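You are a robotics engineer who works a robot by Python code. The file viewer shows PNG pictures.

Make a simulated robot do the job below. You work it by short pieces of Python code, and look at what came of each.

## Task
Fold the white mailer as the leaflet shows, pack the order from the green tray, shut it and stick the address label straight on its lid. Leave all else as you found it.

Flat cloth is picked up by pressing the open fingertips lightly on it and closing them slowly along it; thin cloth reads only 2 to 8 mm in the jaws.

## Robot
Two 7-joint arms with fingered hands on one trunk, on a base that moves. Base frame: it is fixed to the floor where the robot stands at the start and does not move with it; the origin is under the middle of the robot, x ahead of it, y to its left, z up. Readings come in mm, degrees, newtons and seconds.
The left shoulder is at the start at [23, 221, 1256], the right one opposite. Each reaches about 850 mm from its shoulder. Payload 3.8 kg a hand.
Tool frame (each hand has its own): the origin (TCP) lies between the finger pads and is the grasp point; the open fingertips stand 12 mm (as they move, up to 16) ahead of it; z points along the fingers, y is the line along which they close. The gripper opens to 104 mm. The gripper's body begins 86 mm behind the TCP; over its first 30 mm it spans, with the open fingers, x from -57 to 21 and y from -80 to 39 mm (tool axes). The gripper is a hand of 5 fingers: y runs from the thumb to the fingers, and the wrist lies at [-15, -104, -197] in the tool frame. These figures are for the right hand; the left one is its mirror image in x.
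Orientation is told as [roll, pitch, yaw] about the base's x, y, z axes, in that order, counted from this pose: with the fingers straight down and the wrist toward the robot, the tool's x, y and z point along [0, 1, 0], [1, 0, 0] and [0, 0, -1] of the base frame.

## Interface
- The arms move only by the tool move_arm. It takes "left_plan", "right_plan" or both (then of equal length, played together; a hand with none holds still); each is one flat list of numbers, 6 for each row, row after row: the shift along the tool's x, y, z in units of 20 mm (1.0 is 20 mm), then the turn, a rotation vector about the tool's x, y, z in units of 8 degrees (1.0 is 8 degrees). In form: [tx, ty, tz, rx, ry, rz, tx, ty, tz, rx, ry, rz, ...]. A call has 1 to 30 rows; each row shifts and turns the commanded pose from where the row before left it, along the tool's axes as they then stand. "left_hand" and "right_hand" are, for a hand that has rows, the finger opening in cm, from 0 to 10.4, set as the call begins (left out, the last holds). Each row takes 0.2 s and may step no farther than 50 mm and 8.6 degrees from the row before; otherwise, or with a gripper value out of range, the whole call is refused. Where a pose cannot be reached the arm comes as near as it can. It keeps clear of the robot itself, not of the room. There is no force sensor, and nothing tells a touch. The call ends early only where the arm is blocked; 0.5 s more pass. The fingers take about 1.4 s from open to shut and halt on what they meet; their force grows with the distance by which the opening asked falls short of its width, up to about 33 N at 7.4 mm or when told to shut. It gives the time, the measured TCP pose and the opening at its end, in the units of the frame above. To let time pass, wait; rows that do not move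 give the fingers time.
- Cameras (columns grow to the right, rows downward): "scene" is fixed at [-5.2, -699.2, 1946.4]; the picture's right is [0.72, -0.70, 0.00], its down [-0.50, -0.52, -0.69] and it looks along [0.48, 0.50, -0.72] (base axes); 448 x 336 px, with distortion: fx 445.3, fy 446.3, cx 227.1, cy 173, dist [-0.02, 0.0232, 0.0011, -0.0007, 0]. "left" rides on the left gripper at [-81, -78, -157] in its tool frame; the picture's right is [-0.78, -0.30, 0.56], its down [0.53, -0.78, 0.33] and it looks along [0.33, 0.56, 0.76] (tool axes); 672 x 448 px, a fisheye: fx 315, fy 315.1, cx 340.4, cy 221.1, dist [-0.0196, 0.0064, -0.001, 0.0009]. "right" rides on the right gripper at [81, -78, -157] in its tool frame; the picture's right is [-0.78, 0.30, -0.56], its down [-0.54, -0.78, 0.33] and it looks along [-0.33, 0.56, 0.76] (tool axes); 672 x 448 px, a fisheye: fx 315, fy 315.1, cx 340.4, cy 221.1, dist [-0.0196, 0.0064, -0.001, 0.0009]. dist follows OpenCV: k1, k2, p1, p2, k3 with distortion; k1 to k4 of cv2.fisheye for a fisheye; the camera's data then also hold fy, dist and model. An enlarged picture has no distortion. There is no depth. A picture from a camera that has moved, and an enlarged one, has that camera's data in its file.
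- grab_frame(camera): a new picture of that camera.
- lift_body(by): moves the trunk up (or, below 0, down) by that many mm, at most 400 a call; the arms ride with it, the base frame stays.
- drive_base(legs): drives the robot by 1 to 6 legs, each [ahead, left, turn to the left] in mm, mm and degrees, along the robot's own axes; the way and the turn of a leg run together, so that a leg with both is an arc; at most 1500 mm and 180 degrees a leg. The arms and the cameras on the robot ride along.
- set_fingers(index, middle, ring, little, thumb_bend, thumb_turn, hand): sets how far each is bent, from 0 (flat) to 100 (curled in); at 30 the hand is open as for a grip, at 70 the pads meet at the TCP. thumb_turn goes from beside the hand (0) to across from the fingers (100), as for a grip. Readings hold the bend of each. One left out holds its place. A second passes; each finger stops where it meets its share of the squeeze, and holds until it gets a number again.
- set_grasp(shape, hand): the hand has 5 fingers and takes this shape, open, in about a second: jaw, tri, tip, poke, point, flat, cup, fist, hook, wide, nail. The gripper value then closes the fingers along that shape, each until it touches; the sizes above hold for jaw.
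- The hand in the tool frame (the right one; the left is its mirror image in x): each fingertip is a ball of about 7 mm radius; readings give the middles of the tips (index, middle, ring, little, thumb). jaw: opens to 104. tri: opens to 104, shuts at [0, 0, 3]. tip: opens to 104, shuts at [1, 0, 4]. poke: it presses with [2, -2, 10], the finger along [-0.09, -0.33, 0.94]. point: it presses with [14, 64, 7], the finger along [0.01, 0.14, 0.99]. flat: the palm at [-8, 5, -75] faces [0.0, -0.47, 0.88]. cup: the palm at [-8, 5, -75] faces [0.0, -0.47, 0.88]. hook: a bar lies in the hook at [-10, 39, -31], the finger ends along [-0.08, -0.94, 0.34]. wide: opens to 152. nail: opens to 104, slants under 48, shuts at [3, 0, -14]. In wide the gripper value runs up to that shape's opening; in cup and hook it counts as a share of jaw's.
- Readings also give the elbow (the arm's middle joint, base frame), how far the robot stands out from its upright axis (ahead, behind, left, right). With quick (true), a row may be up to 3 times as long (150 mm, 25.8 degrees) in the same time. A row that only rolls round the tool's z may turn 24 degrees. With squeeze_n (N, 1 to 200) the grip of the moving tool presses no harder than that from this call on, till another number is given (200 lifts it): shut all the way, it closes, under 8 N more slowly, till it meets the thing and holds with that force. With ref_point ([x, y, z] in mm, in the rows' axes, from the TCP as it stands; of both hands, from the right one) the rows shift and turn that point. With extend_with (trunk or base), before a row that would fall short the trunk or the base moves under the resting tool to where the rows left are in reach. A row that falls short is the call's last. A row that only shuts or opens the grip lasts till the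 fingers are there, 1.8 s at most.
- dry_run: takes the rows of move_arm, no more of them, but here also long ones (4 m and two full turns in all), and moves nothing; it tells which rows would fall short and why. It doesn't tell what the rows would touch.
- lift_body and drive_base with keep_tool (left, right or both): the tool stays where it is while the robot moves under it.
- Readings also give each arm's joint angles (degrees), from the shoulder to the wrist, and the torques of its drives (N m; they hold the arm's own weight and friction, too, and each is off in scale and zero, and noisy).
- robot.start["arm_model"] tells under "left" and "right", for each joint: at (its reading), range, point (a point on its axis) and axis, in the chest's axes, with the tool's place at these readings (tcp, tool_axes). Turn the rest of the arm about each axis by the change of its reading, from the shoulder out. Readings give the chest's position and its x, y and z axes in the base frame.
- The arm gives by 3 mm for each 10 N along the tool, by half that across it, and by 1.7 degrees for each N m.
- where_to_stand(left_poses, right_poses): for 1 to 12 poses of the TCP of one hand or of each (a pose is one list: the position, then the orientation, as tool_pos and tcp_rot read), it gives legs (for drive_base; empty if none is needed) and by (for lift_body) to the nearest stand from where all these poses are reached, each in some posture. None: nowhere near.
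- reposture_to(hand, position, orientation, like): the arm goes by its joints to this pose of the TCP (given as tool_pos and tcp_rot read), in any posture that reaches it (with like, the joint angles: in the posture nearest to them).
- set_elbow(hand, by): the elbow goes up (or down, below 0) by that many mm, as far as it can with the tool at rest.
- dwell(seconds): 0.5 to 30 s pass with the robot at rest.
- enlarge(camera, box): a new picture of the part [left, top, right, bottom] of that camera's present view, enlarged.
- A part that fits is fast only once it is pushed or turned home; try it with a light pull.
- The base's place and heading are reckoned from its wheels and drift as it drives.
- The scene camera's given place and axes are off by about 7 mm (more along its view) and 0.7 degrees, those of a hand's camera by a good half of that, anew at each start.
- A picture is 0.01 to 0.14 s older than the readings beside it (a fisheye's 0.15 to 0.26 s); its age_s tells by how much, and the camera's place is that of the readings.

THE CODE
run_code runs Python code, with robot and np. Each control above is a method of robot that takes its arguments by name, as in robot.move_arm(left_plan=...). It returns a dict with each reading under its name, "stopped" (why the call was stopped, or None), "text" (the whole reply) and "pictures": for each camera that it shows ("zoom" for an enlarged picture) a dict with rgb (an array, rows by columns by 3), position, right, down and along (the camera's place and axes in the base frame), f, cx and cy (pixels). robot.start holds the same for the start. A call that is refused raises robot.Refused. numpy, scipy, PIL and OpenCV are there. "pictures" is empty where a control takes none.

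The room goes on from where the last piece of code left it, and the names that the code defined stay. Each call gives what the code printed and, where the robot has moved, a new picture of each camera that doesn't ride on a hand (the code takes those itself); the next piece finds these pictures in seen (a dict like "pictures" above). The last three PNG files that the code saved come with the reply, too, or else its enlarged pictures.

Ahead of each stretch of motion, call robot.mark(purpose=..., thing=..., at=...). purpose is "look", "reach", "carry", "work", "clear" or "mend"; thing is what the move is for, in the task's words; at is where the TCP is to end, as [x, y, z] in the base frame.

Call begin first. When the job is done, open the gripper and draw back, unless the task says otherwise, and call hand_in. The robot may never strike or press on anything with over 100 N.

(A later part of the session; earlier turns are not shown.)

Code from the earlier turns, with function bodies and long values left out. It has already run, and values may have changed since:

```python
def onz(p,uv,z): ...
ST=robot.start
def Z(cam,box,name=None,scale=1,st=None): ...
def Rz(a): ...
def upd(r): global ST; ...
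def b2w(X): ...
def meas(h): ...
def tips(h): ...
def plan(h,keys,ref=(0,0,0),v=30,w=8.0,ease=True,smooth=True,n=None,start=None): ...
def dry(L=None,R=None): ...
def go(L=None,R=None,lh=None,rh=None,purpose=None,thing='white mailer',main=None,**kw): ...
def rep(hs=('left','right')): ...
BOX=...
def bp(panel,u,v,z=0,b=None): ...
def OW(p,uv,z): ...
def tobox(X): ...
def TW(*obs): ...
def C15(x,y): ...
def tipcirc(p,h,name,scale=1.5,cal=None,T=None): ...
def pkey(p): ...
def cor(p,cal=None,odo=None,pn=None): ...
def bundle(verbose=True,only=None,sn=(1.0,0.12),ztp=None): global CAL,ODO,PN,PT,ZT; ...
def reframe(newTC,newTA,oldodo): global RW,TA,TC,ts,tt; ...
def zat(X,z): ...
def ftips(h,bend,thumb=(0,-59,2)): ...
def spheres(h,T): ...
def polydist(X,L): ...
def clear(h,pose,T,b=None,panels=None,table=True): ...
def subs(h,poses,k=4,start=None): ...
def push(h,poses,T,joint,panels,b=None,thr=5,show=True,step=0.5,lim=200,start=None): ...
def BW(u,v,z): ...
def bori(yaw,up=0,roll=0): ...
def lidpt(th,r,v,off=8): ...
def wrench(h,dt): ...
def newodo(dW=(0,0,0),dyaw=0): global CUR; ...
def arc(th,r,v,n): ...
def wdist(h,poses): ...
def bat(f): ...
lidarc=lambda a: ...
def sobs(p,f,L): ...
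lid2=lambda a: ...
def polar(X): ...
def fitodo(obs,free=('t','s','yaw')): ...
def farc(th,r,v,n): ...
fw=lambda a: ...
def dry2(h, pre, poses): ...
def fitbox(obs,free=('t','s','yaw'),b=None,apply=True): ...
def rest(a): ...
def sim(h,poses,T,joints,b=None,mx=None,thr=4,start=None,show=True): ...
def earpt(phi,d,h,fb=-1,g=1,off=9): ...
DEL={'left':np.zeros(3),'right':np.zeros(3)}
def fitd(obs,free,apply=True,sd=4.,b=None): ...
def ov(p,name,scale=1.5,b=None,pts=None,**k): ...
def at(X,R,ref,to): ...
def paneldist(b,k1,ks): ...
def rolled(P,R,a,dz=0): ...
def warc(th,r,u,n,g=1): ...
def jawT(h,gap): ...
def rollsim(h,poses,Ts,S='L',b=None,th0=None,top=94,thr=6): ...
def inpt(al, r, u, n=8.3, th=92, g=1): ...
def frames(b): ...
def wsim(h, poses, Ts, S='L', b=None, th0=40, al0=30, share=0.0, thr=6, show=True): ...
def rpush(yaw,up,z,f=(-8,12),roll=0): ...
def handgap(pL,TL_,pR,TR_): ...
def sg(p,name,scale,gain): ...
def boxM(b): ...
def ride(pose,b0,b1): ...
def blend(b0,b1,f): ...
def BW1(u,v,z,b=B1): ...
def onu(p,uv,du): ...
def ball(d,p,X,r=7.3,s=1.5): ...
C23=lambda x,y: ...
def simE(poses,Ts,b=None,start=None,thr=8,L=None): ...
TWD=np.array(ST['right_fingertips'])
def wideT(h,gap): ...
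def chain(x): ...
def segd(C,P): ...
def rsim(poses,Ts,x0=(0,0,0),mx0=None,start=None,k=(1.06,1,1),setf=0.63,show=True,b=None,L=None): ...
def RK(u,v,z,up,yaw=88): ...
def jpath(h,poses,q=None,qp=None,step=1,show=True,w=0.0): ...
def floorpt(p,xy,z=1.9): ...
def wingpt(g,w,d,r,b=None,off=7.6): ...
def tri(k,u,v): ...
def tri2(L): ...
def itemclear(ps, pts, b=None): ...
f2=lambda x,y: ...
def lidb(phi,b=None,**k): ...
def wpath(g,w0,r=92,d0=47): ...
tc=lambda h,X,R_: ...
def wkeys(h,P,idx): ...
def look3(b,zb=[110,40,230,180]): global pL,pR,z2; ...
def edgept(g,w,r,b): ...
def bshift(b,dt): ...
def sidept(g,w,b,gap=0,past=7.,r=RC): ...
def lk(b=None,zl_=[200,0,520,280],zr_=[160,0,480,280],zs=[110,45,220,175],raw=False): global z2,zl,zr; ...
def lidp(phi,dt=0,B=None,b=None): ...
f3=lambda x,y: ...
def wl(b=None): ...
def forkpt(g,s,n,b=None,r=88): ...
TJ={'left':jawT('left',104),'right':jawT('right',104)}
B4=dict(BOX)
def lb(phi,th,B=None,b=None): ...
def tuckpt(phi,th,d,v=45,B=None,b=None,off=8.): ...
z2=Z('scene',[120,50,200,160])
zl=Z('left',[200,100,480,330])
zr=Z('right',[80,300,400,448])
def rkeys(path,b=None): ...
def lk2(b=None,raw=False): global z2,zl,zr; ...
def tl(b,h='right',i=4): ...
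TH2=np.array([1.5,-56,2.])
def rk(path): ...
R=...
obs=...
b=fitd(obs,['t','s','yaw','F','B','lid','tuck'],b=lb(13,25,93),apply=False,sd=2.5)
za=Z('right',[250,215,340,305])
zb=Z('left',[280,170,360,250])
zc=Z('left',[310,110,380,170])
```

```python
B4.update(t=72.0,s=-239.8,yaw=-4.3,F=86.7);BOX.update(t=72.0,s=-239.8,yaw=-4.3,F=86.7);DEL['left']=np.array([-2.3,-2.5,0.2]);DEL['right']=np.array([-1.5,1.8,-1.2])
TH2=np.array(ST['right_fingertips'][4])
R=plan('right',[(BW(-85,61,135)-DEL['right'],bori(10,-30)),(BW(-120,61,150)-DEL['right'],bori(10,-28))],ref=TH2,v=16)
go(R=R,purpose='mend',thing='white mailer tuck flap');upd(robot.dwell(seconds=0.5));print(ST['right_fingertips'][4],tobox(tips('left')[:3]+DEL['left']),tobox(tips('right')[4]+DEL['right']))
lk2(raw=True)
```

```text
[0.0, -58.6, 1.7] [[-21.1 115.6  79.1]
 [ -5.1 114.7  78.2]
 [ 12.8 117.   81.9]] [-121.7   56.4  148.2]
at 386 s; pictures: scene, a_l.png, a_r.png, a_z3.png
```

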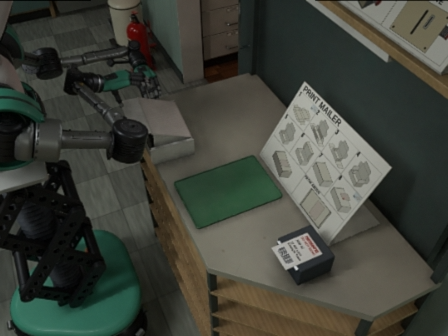

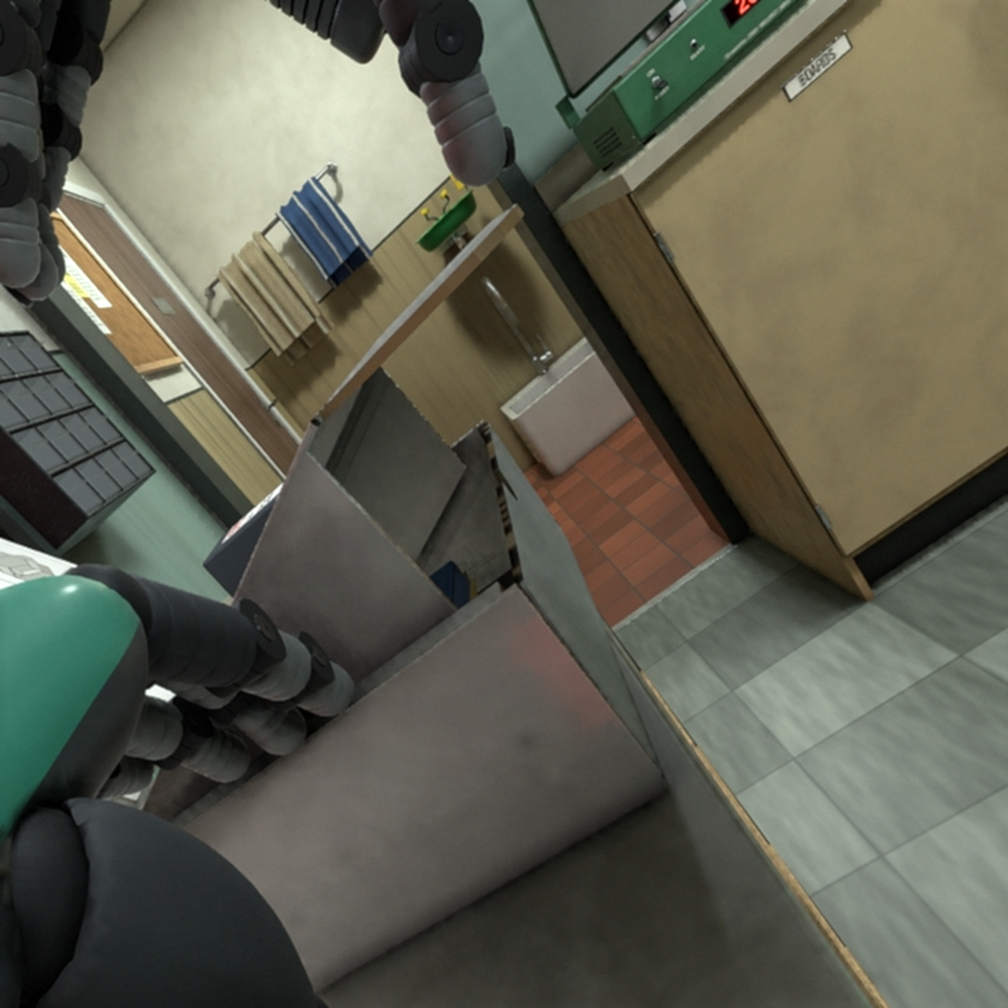

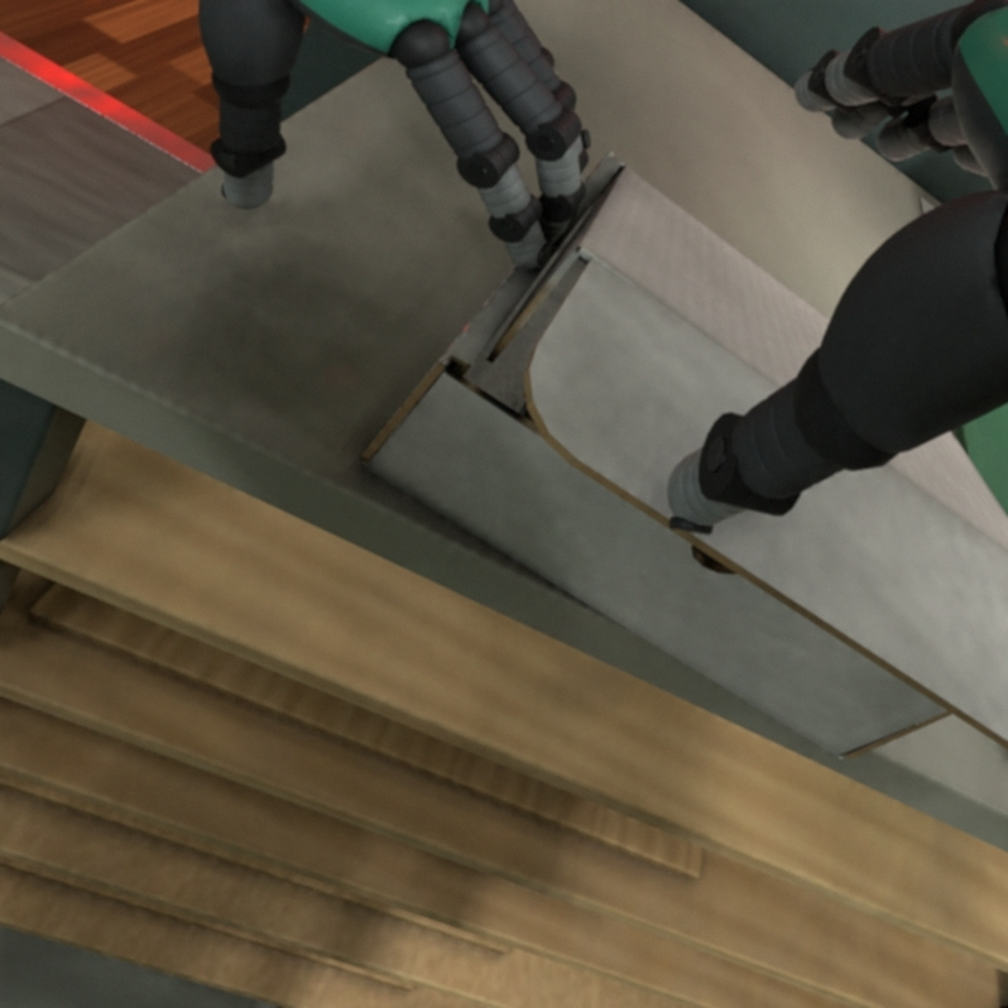

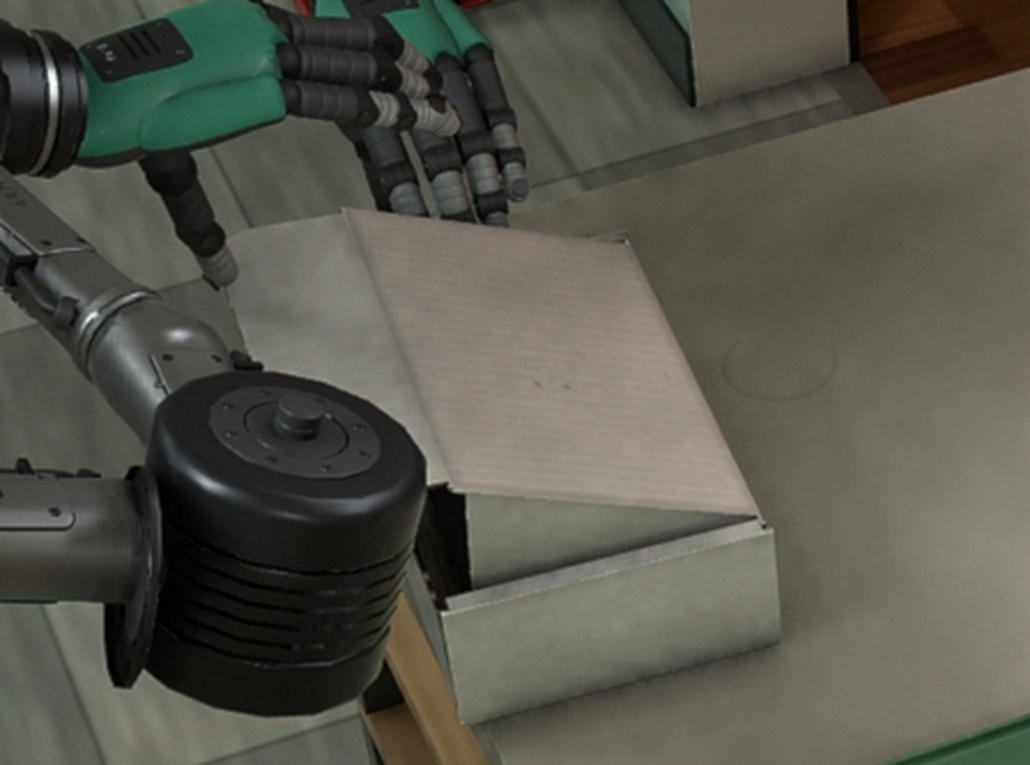

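```python
obs=sobs(zl,C15,[(317,423,'lid',290,106),(519,211,'tuck',354,80),(667,786,'oL',-76.5,117.5),(515,585,'oL',-76.5,188),(517,571,'F',-144,114),(486,422,'F',-144,-114),(306,453,'wL',283,106),(383,369,'wR',283,-106),(465,467,'wR',263,-166)])
obs+=sobs(zr,C15,[(365,461,'oL',-76.5,117.5),(445,371,'F',-144,114),(580,252,'lid',290,106),(624,166,'lid',145,106),(840,756,'base',-75,-117.5),(443,360,'oL',-76.5,188)])
obs+=sobs(z2,C23,[(466,493,'wR',283,-106),(756,517,'lid',145,-106),(443,612,'oR',-76.5,-188),(461,723,'oR',-76.5,-117.5),(779,640,'oR',76.5,-117.5),(625,241,'lid',145,106),(342,208,'lid',290,106),(449,489,'lid',290,-106)])
b=fitd(obs,['t','s','yaw','F','B','lid','tuck'],b=lb(22,20,92),apply=False,sd=2.5);print(180-b['B']-b['lid']);tl(b)
ov(zl,'a_l.png',1.5,b=b,gain=1.45,pts=[tips('right')[4]+DEL['right']],only=['base','F','B','lid','tuck','oL','wL']);ov(zr,'a_r.png',1.5,b=b,gain=1.45,pts=[tips('right')[4]+DEL['right']],only=['base','F','B','lid','tuck','oL','wL'])
```

```text
{'t': 72.4, 's': -240.3, 'yaw': -4.7, 'F': 87.5, 'B': 92.3, 'lid': 64.5, 'tuck': 18.8} hand offsets {'left': array([-0.9, -0.7,  1.3]), 'right': array([-3. ,  1.5,  1.1])} res [3.  1.3 2.6 1.2 6.9 0.4 1.  7.6 1.8 3.6 1.1 1.2 1.2 1.3 0.3 0.9 1.1 1.4 0.5 1.3 0.9 0.3 0.8]
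23.13903863161478
thumb d,v,off [ 63.6  56.2 -15.6]
at 386 s; pictures: a_l.png, a_r.png
```

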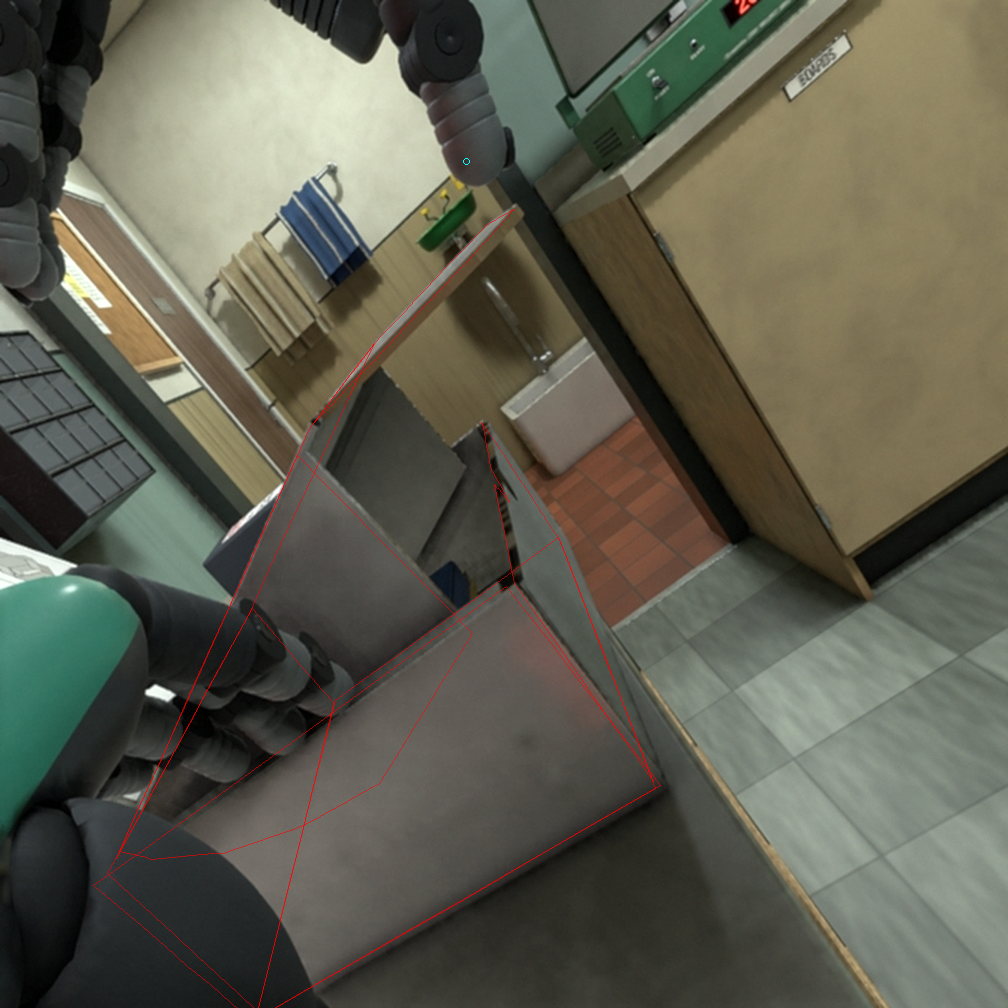

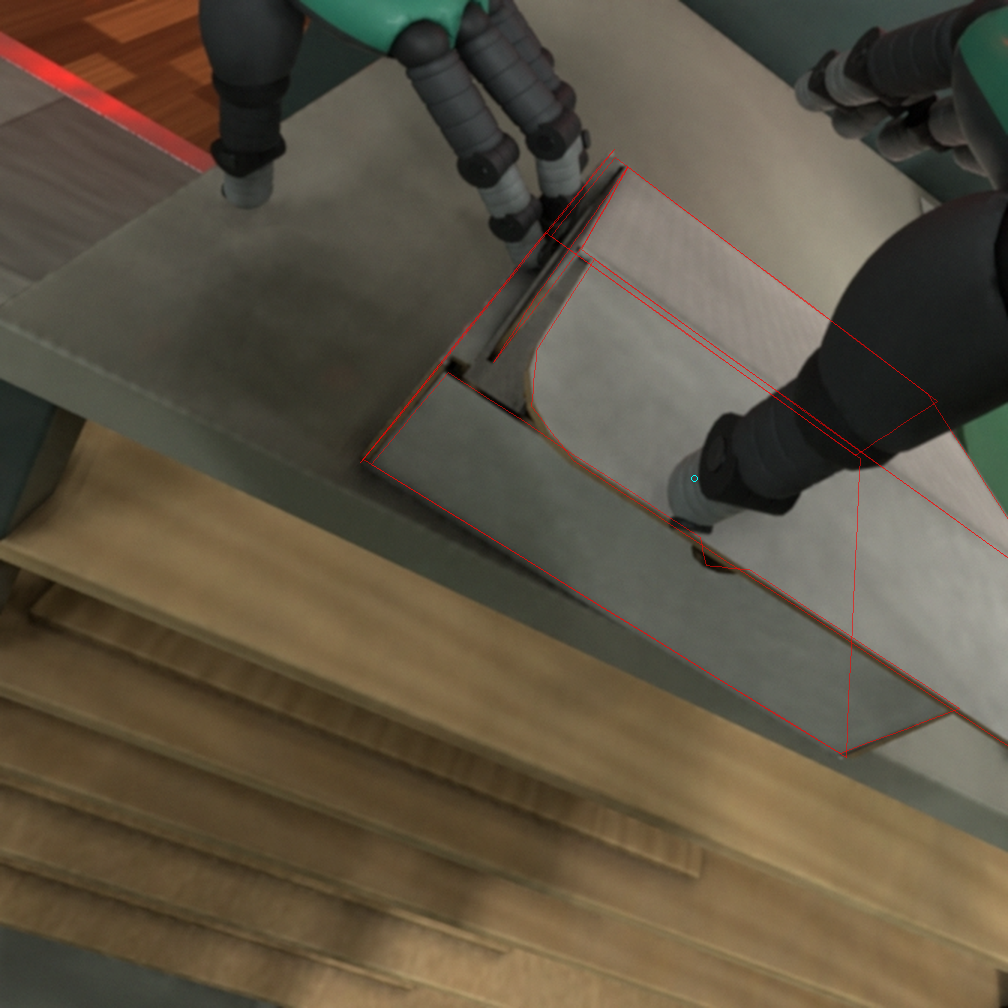

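```python
B4.update(t=72.4,s=-240.3,yaw=-4.7,F=87.5);BOX.update(t=72.4,s=-240.3,yaw=-4.7,F=87.5);DEL['right']=np.array([-2.2,1.6,0.]);DEL['left']=np.array([-1.2,-1.2,1.])
def rk(path,off=8.): return [(tuckpt(phi,th,d,60,B,off=off)-DEL['right'],bori(10,up)) for phi,th,d,B,up in path]
THa=np.array([0.3,-58,1.8]);THb=np.array([1.2,-55.5,2.])
R=plan('right',rk([(23.5,19,57,92.3,-30),(12,22,56,93,-32),(3,25,55.5,93.3,-32)],9.5),ref=THa,v=13,ease=False)
R+=plan('right',rk([(2.4,44,53,93.3,-32),(4,60,51.5,93,-32),(7,74,50,92.5,-32),(10.5,83,49,92,-32)]),ref=THb,v=8,start=R[-1],ease=False)
print(len(R),[tobox(p+r_@THb).round().tolist() for p,r_ in R])
go(R=R,purpose='work',thing='white mailer tuck flap');upd(robot.dwell(seconds=0.5));rep();print(ST['right_fingertips'][4],tobox(tips('left')[:3]+DEL['left']),tobox(tips('right')[4]+DEL['right']))
lk2(lb(10.5,83,92))
```

```text
14 [[-112.0, 60.0, 142.0], [-115.0, 60.0, 130.0], [-119.0, 60.0, 118.0], [-122.0, 60.0, 106.0], [-123.0, 59.0, 93.0], [-123.0, 59.0, 81.0], [-124.0, 59.0, 68.0], [-123.0, 59.0, 61.0], [-120.0, 59.0, 54.0], [-115.0, 58.0, 48.0], [-108.0, 58.0, 44.0], [-101.0, 58.0, 44.0], [-94.0, 58.0, 48.0], [-90.0, 58.0, 54.0]]
t 390.1 stopped None chest [187.8, 444.1, 1258.4]
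left W [ 70.5 -69.8  50.4] [  0.9 -31.9 -93. ] err [-0.3  0.7 10.6] [-1.9 -0.7  0.3] gap 101.0 bend [31.0, 31.0, 30.0, 31.0, 30.0, 97.0]
   q [33.2, 34.9, -21.1, 60.9, 108.8, -92.1, -96.5] tq [5.47, 5.59, 0.4, 1.28, -2.56, 0.25, -0.08]
   tipsW [[62.5, -120.5, 79.1], [79.9, -120.8, 77.5], [96.4, -121.4, 81.9], [111.9, -109.9, 97.3], [72.8, -19.1, 16.3]]
right W [  28.6 -171.8   83.6] [  0.3 -31.6   5.2] err [-5.3  0.  -1. ] [0.2 0.4 0.1] gap 94.7 bend [30.0, 30.0, 29.0, 29.0, 36.0, 97.0]
   q [65.4, 9.3, -104.5, 104.8, -8.7, -92.7, 101.9] tq [14.43, -0.79, 6.25, 0.59, -1.65, -0.81, 0.01]
   tipsW [[79.3, -161.5, 111.8], [81.4, -177.9, 111.2], [82.5, -195.7, 114.7], [72.2, -211.2, 129.9], [-22.0, -176.6, 51.6]]
[-0.1, -60.0, 0.7] [[-20.8 117.3  80.1]
 [ -3.4 118.4  78.5]
 [ 13.1 119.2  82.9]] [-101.6   57.2   51.6]
at 391 s; pictures: scene, a_l.png, a_r.png, a_z3.png
```

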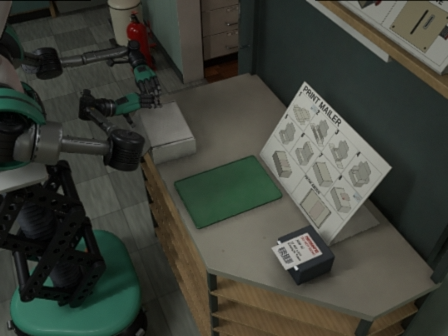

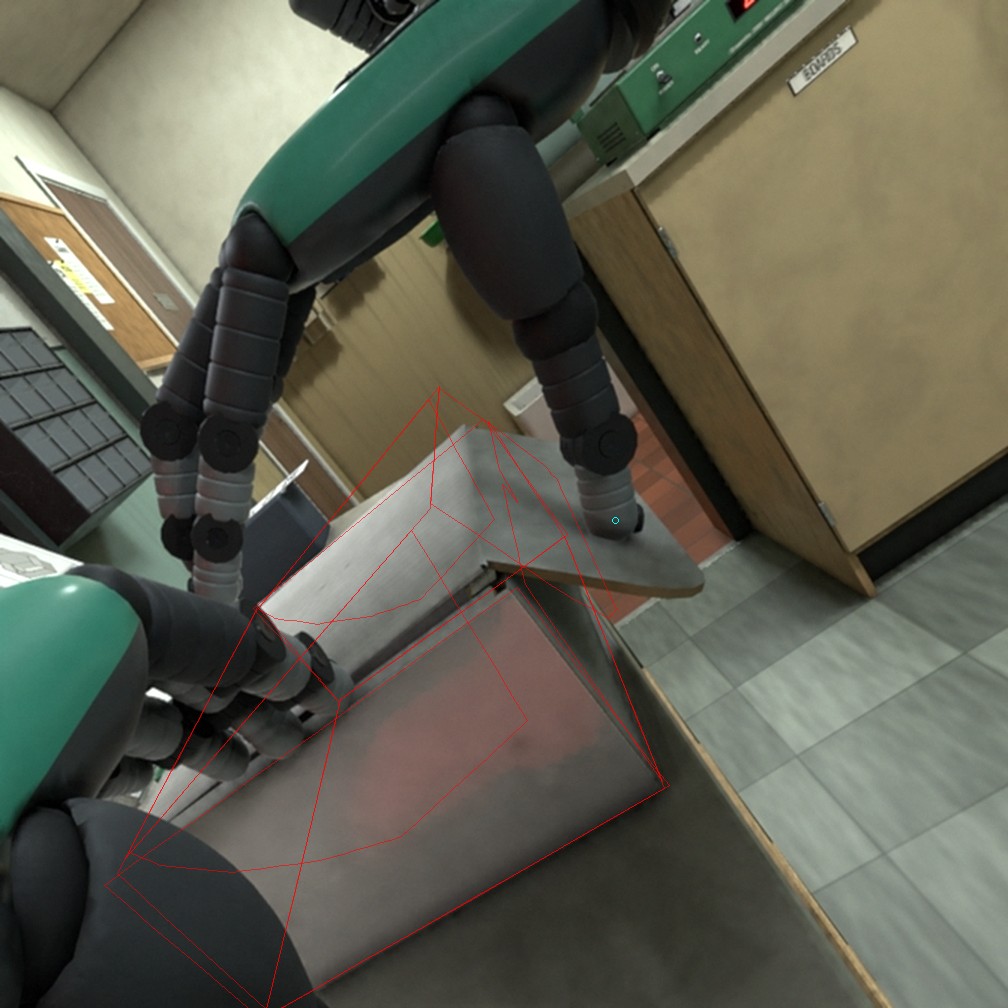

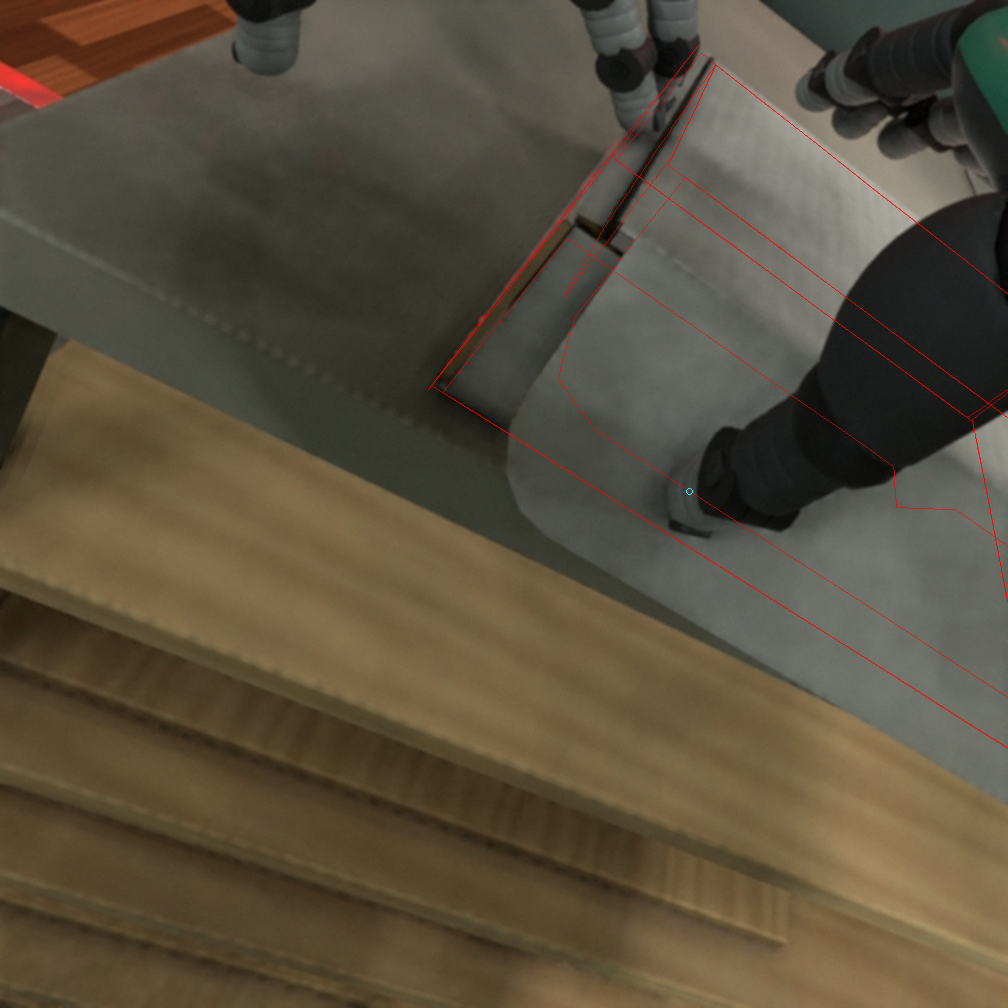

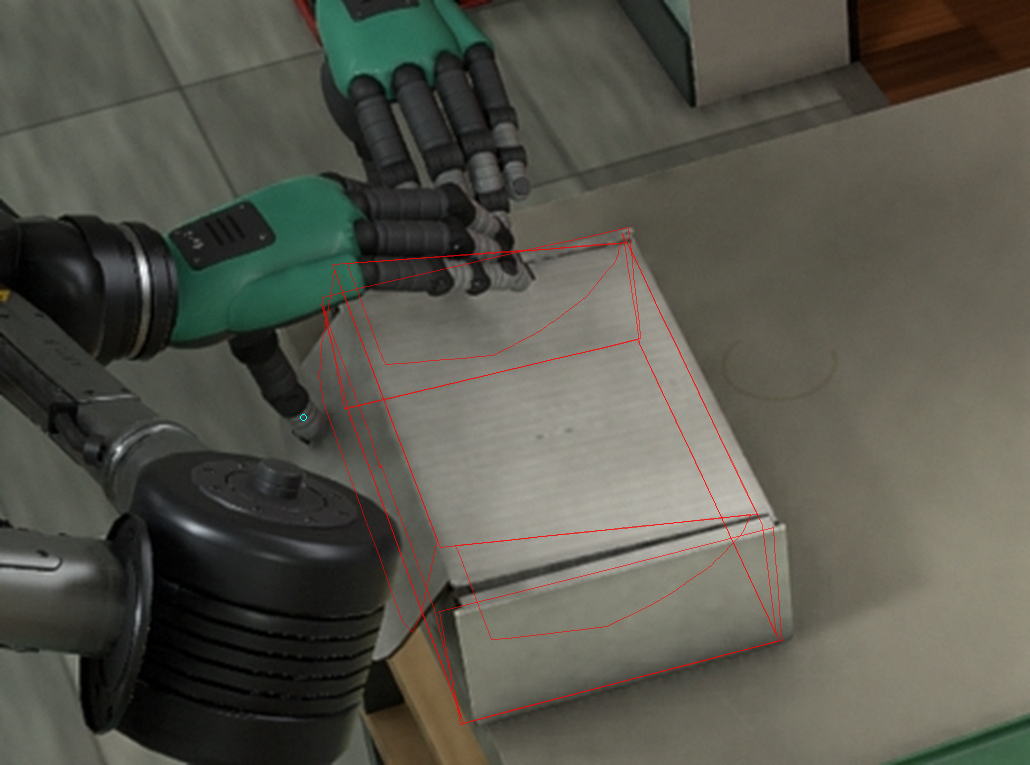

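```python
def onv(p,uv,v,b=None):
    b=b or BOX;c=cor(p);o=b2w(c['position'])+DEL.get(p['cam'],0);X=OW(p,uv,-500.)[0] if False else None
    P1=b2w(onz(c,uv,c['position'][2]-1))[0]+DEL.get(p['cam'],0);d=P1-o;o_=tobox(o);d_=d@Rz(BOX['yaw']);k=(v-o_[1])/d_[1];return o_+k*d_
for nm,xy,v in (('tip',(612,518),57),('IP',(603,445),58),('MP',(556,318),60)):
    X=onv(zl,C15(*xy),v);Pm,Rm=meas('right');Wp=Rz(BOX['yaw'])@X+[BOX['t'],BOX['s'],0]-DEL['right'];print(nm,X,(Wp-Pm)@Rm)
print(TWD)
obs=sobs(zl,C15,[(486,565,'lid',290,106),(700,585,'tuck',354,80),(667,789,'oL',-76.5,117.5),(510,589,'oL',-76.5,188),(463,426,'lid',290,-106)])
obs+=sobs(zr,C15,[(436,388,'oL',-76.5,117.5),(576,224,'F',-144,114),(634,238,'tuck',290,101),(714,59,'lid',145,106),(551,540,'tuck',354,80)])
obs+=sobs(z2,C23,[(452,586,'lid',290,-106),(768,514,'lid',145,-106),(455,608,'oR',-76.5,-188),(473,721,'oR',-76.5,-117.5),(791,636,'oR',76.5,-117.5),(626,240,'lid',145,106)])
b=fitd(obs,['t','s','yaw','F','B','lid','tuck'],b=lb(2,55,92),apply=False,sd=2.5);print(180-b['B']-b['lid']);tl(b)
```

```text
tip [-101.2   57.    52.6] [ -0.3 -59.2  -0. ]
IP [-110.3   58.    72.1] [  2.3 -56.5 -21.2]
MP [-118.1   60.   107.5] [  5.8 -44.1 -55.2]
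[[  7.1  81.7 -13.6]
 [-11.4  82.1 -12.6]
 [-26.9  82.3 -15.8]
 [-45.8  76.2 -35.4]
 [  0.3 -83.3 -14.4]]
{'t': 76.0, 's': -240.6, 'yaw': -3.5, 'F': 91.0, 'B': 93.1, 'lid': 84.5, 'tuck': 53.3} hand offsets {'left': array([-1.4, -3. ,  0.3]), 'right': array([-0.5,  0.6, -2. ])} res [0.6 1.9 1.9 0.5 0.8 1.9 2.4 3.7 0.2 5.4 1.3 1.8 1.2 0.9 1.1 0.6]
2.3236514672436783
thumb d,v,off [39.5 59.7 -7.9]
at 391 s; pictures: none, as the robot has not moved
```

```python
for d_ in (B4,BOX): d_.update(t=75.5,s=-240.6,yaw=-3.6)
DEL['right']=np.array([-1.,1,-1.2]);DEL['left']=np.array([-1.4,-2.2,0.5]);TH=np.array([-0.3,-59.7,1.5])
k=[(BW(-108,62,56),bori(10,-32)),(BW(-123,64,66),bori(10,-29)),(BW(-132,66,88),bori(8,-22)),(BW(-139,68,110),bori(6,-14)),(BW(-143,68,120),bori(5,-8))]
R=plan('right',[(p-DEL['right'],r_) for p,r_ in k],ref=TH,v=13,w=5)
r=dry(R=R);print(wdist('right',R),handgap(meas('left'),TJ['left'],R[-1],TJ['right']))
if 'every row' in r['text']:
    go(R=R,purpose='mend',thing='white mailer tuck flap');upd(robot.dwell(seconds=0.5));rep();print(ST['right_fingertips'][4],tobox(tips('left')[:3]+DEL['left']),tobox(tips('right')[4]+DEL['right']));lk2(raw=True)
```

```text
dry 9 rows: every row is in reach
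right fingertips at the last pose, as now bent (base frame): [[679.0, 414.0, 986.0], [674.0, 398.0, 985.0], [670.0, 381.0, 988.0], [661.0, 368.0, 1007.0], [565.0, 444.0, 971.0]]
[426 420 414 411 410 410 412 416 418] (45, 'middle', 'index')
t 395.6 stopped None chest [190.6, 442.9, 1259.0]
left W [ 72.8 -69.1  48.7] [  0.7 -31.9 -92.8] err [2.  1.3 8.9] [-1.9 -0.5  0.4] gap 101.3 bend [31.0, 30.0, 30.0, 31.0, 30.0, 97.0]
   q [33.2, 34.9, -21.1, 60.7, 108.7, -92.0, -96.4] tq [5.93, 5.05, -0.36, 0.95, -2.33, -0.1, -0.12]
   tipsW [[64.8, -119.8, 77.4], [82.0, -122.4, 77.1], [98.8, -120.7, 80.1], [114.3, -109.2, 95.4], [74.8, -18.4, 14.6]]
right W [  -3.  -164.7  129.2] [ 0.3 -8.   1.3] err [-0.7 -1.3 -1.8] [ 0.3  0.  -0. ] gap 96.9 bend [30.0, 30.0, 29.0, 29.0, 34.0, 97.0]
   q [65.8, 6.6, -86.4, 107.3, 19.0, -100.6, 89.7] tq [13.22, -2.78, 5.75, 3.17, -0.95, -0.1, 0.11]
   tipsW [[55.3, -157.8, 134.4], [56.0, -174.2, 133.7], [57.4, -192.0, 137.1], [53.1, -206.6, 155.7], [-60.9, -166.3, 118.9]]
[-0.2, -58.8, 2.2] [[-19.5 117.6  77.9]
 [ -2.2 116.1  77.6]
 [ 14.5 118.8  80.6]] [-141.8   66.5  117.7]
at 396 s; pictures: scene, a_l.png, a_r.png, a_z3.png
```

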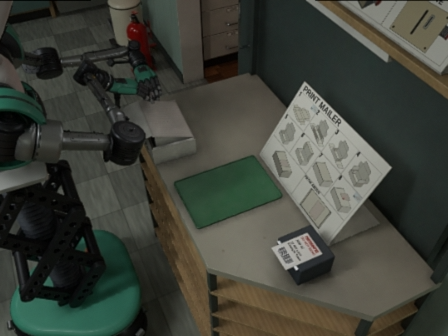

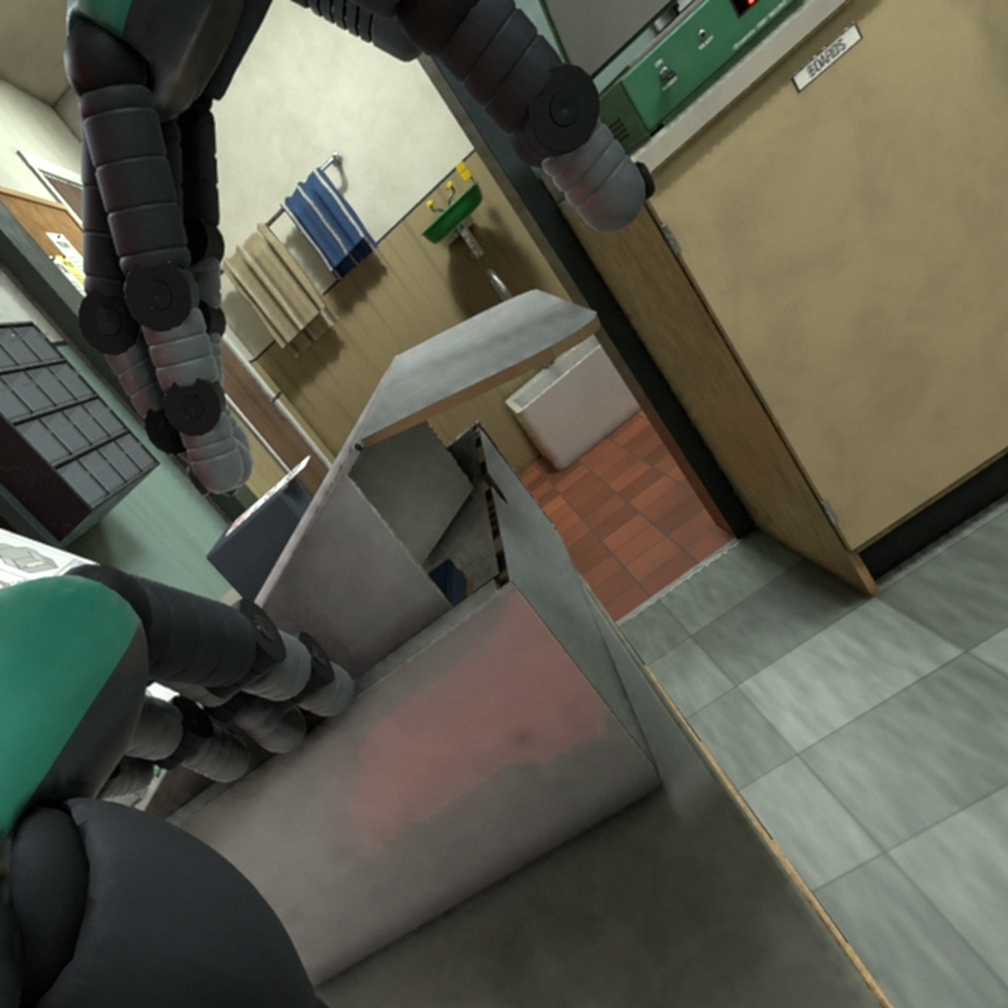

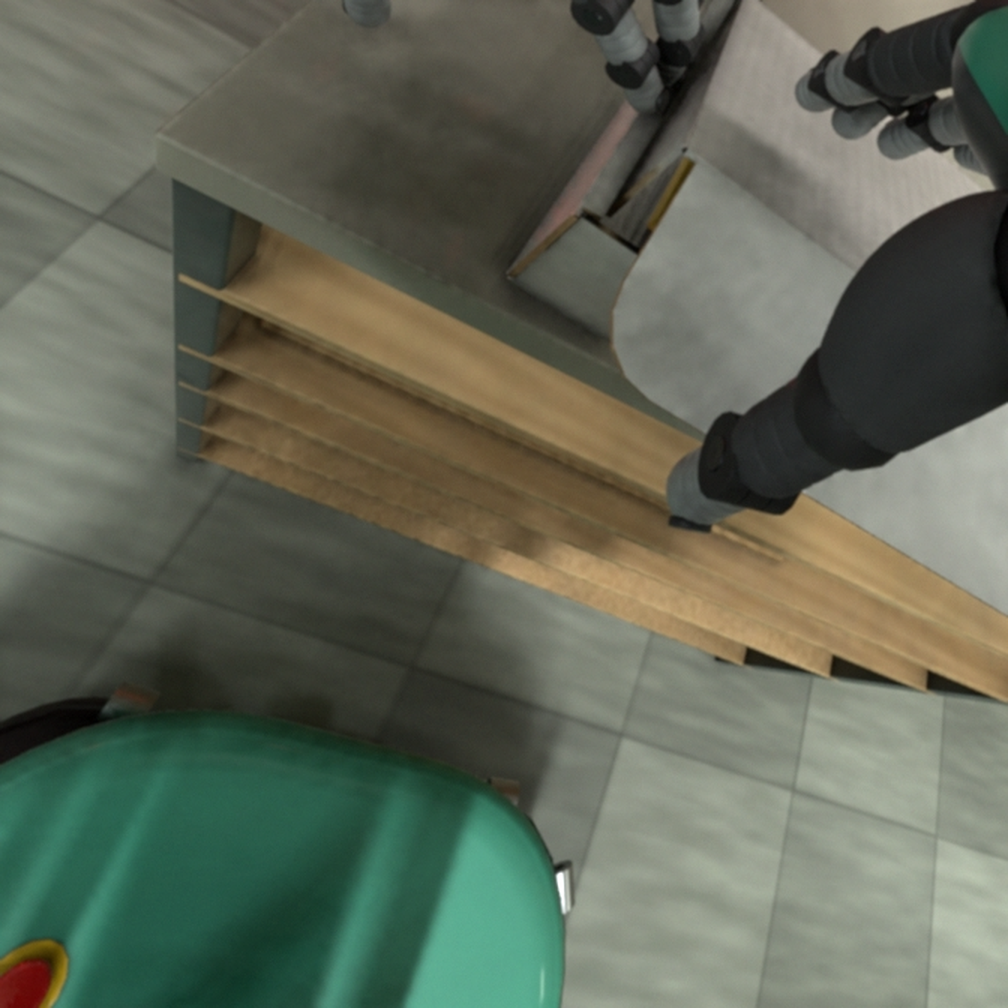

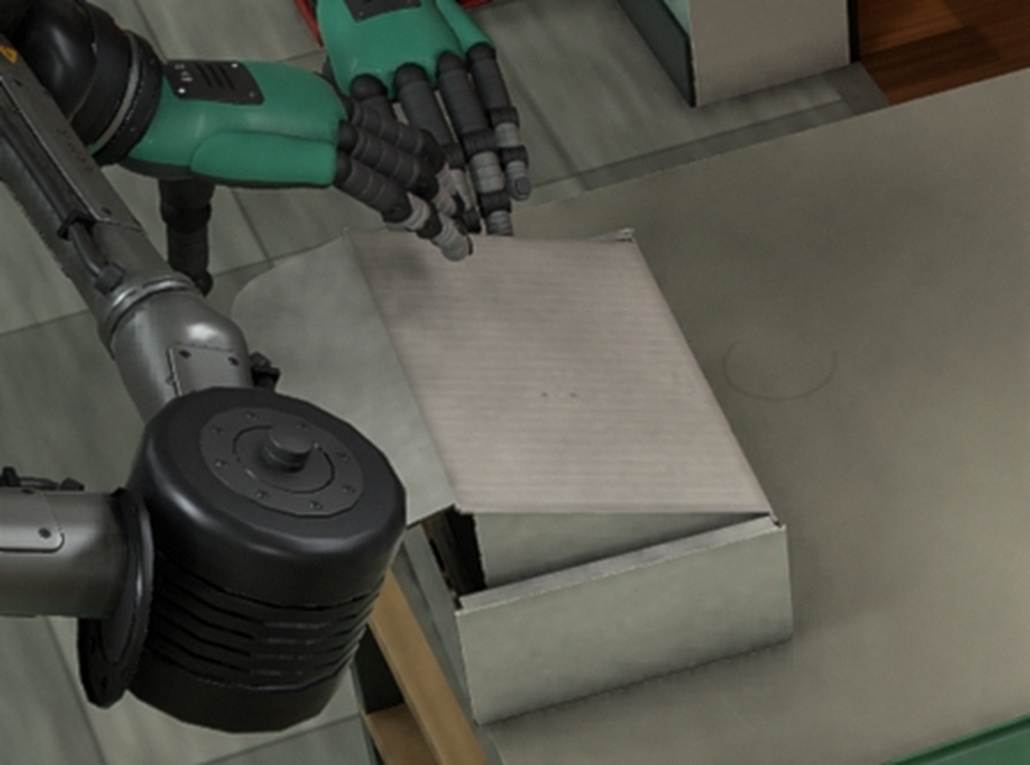

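```python
obs=sobs(zl,C15,[(357,446,'lid',290,106),(595,322,'tuck',354,80),(538,290,'tuck',354,-80),(665,787,'oL',-76.5,117.5),(512,586,'oL',-76.5,188),(504,578,'F',-144,114),(478,424,'F',-144,-114),(347,474,'wL',283,106),(427,422,'wR',283,-106),(472,490,'wR',263,-166)])
obs+=sobs(zr,C15,[(507,275,'oL',-76.5,117.5),(585,214,'F',-144,114),(685,152,'lid',290,106),(652,403,'tuck',354,80)])
obs+=sobs(z2,C23,[(473,513,'wR',283,-106),(768,513,'lid',145,-106),(456,611,'oR',-76.5,-188),(475,724,'oR',-76.5,-117.5),(791,636,'oR',76.5,-117.5),(629,240,'lid',145,106),(344,230,'lid',290,106),(456,511,'lid',290,-106)])
b=fitd(obs,['t','s','yaw','F','B','lid','tuck'],b=lb(18,30,92),apply=False,sd=2.5);print(180-b['B']-b['lid']);tl(b)
print('edge',tobox(bp('tuck',354,66,b=b)),'wall inner top',tobox(bp('F',-144,66,1.5,b=b)),'hinge',tobox(bp('lid',145,66,b=b)))
ov(zl,'a_l.png',1.5,b=b,gain=1.45,pts=[tips('right')[4]+DEL['right']],only=['base','F','B','lid','tuck','oL','wL'])
```

```text
{'t': 76.7, 's': -241.4, 'yaw': -4.0, 'F': 89.6, 'B': 92.7, 'lid': 68.8, 'tuck': 32.4} hand offsets {'left': array([-1.4, -2.4,  0.6]), 'right': array([-2.4,  0.7, -3.8])} res [ 3.7  4.6  0.9  3.2  1.3  6.   1.6  1.9 33.1  3.4  1.7  2.   1.6  3.7  0.9  0.7  0.8  0.5  1.4  0.9  0.9  0.7]
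18.449459469072508
thumb d,v,off [ 76.   66.8 -19.6]
edge [-125.6   65.6  101.6] wall inner top [-71.8  65.3  70.4] hinge [72.9 64.4 71.3]
at 396 s; pictures: a_l.png
```

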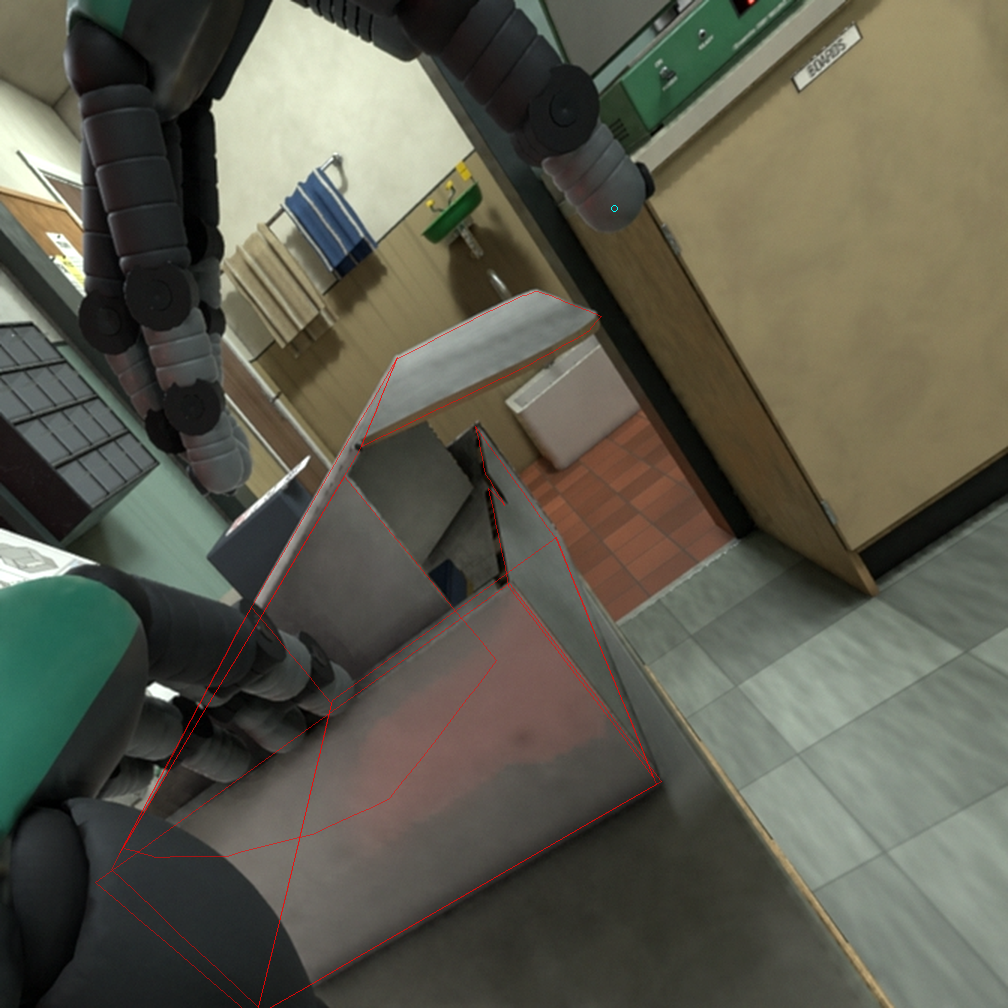

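```python
B5=dict(b);BOX.update(t=b['t'],s=b['s'],yaw=b['yaw'],F=b['F']);B4.update(BOX);B4['B']=92.5;DEL['right']=np.array([-1.8,0.8,-2.5])
e0=tobox(bp('tuck',354,66,b=b));print(e0)
def solve2(u,z,B=92.5):
    from scipy.optimize import fsolve
    f=lambda x:tobox(bp('tuck',354,66,b=lb(x[0],x[1],B)))[[0,2]]-[u,z];return fsolve(f,[25,70])
E=[(e0[0],e0[2],-12),(-114,96,-16),(-100,91,-18),(-86,88,-18),(-70,86,-17)]
k=[(BW(-140,67,e0[2]-4),bori(5,-11))]+[(BW(u-8.6,67,z-6),bori(5,up)) for u,z,up in E]
for (u,z,up),(p,r_) in zip(E,k[1:]):
    x=solve2(u,z);print(x.round(),{kk:v[:2] for kk,v in clear('right',(p-r_@TH,r_),TJ['right'],lb(*x,92.5)).items() if v[0]<10 and kk[0]!='e'},handgap(meas('left'),TJ['left'],(p-r_@TH,r_),TJ['right']))
R=plan('right',[(p-DEL['right'],r_) for p,r_ in k[:2]],ref=TH,v=10,ease=False)
R+=plan('right',[(p-DEL['right'],r_) for p,r_ in k[2:]],ref=TH,v=7,start=R[-1])
print([tobox(p+r_@TH+DEL['right']).round().tolist() for p,r_ in R]);r=dry(R=R)
```

```text
[-127.3   65.6  101.6]
[18. 32.] {'lid': (8.1, 'middle'), 'tuck': (-3.9, 'thumb')} (39, 'middle', 'index')
[24. 56.] {'lid': (4.9, 'middle'), 'tuck': (-2.5, 'thumb')} (38, 'middle', 'index')
[27. 74.] {'lid': (4.5, 'middle'), 'tuck': (-1.9, 'thumb')} (38, 'middle', 'index')
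[30. 89.] {'lid': (5.4, 'index'), 'tuck': (-1.5, 'thumb')} (39, 'ring', 'index')
[ 32. 104.] {'F': (-0.8, 'thumb'), 'lid': (8.4, 'index'), 'tuck': (-0.8, 'thumb')} (40, 'little', 'index')
[[-144.0, 67.0, 110.0], [-141.0, 67.0, 101.0], [-135.0, 67.0, 96.0], [-132.0, 67.0, 94.0], [-126.0, 67.0, 92.0], [-120.0, 67.0, 89.0], [-114.0, 67.0, 87.0], [-107.0, 67.0, 85.0], [-101.0, 67.0, 83.0], [-95.0, 67.0, 82.0], [-88.0, 67.0, 81.0], [-82.0, 67.0, 80.0], [-78.0, 67.0, 80.0]]
dry 13 rows: every row is in reach
right fingertips at the last pose, as now bent (base frame): [[736.0, 388.0, 965.0], [731.0, 371.0, 965.0], [726.0, 355.0, 968.0], [714.0, 343.0, 986.0], [627.0, 417.0, 932.0]]
at 398 s; pictures: scene
```

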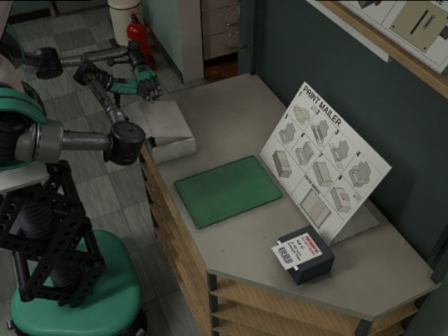

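```python
E=[(e0[0],e0[2],-12),(-114,96.5,-16),(-100,92,-18),(-86,89.5,-18),(-70,89,-17)]
k=[(BW(-140,67,e0[2]-4),bori(5,-11))]+[(BW(u-8.6,67,z-6),bori(5,up)) for u,z,up in E]
R=plan('right',[(p-DEL['right'],r_) for p,r_ in k[:2]],ref=TH,v=10,ease=False)
R+=plan('right',[(p-DEL['right'],r_) for p,r_ in k[2:]],ref=TH,v=7,start=R[-1])
go(R=R,purpose='work',thing='white mailer tuck flap');upd(robot.dwell(seconds=0.5));rep();print(ST['right_fingertips'],tobox(tips('left')[:3]+DEL['left']),tobox(tips('right')+DEL['right']))
x=solve2(-70,89);print(x);lk2(lb(*x,92.5))
```

```text
t 402.1 stopped None chest [190.1, 442.9, 1258.7]
left W [ 72.4 -69.4  49. ] [  0.8 -31.9 -92.8] err [1.6 1.  9.2] [-1.9 -0.6  0.4] gap 101.2 bend [31.0, 30.0, 30.0, 31.0, 30.0, 97.0]
   q [33.2, 34.9, -21.1, 60.8, 108.8, -92.0, -96.4] tq [5.52, 5.28, -0.15, 0.52, -2.31, -0.11, -0.12]
   tipsW [[64.5, -120.2, 77.7], [81.8, -122.2, 77.2], [98.5, -121.0, 80.4], [114.0, -109.5, 95.8], [74.5, -18.8, 14.9]]
right W [  61.6 -167.9  104.3] [ -0.1 -17.    0.9] err [-0.2  1.1 -0.1] [-0.1 -0.  -0.1] gap 100.2 bend [30.0, 30.0, 29.0, 29.0, 5.0, 97.0]
   q [66.5, 7.7, -91.2, 98.8, 9.9, -90.7, 91.2] tq [14.85, -1.32, 6.75, 2.49, -1.27, -0.41, -0.04]
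   tipsW [[118.4, -161.4, 118.6], [119.1, -177.9, 118.0], [119.7, -195.7, 121.6], [112.4, -210.2, 139.4], [-2.1, -169.8, 87.1]]
[[5.6, 58.6, 3.0], [-10.9, 58.8, 3.7], [-28.7, 60.2, 0.4], [-43.1, 58.2, -18.8], [-0.8, -66.0, -2.2]] [[-21.8 117.8  78.2]
 [ -4.4 116.9  77.7]
 [ 12.2 119.3  80.9]] [[ 34.2  83.4 116.1]
 [ 36.   67.  115.5]
 [ 37.9  49.3 119.1]
 [ 31.6  34.3 136.9]
 [-85.5  66.7  84.6]]
[ 32.8 104.1]
at 402 s; pictures: scene, a_l.png, a_r.png, a_z3.png
```

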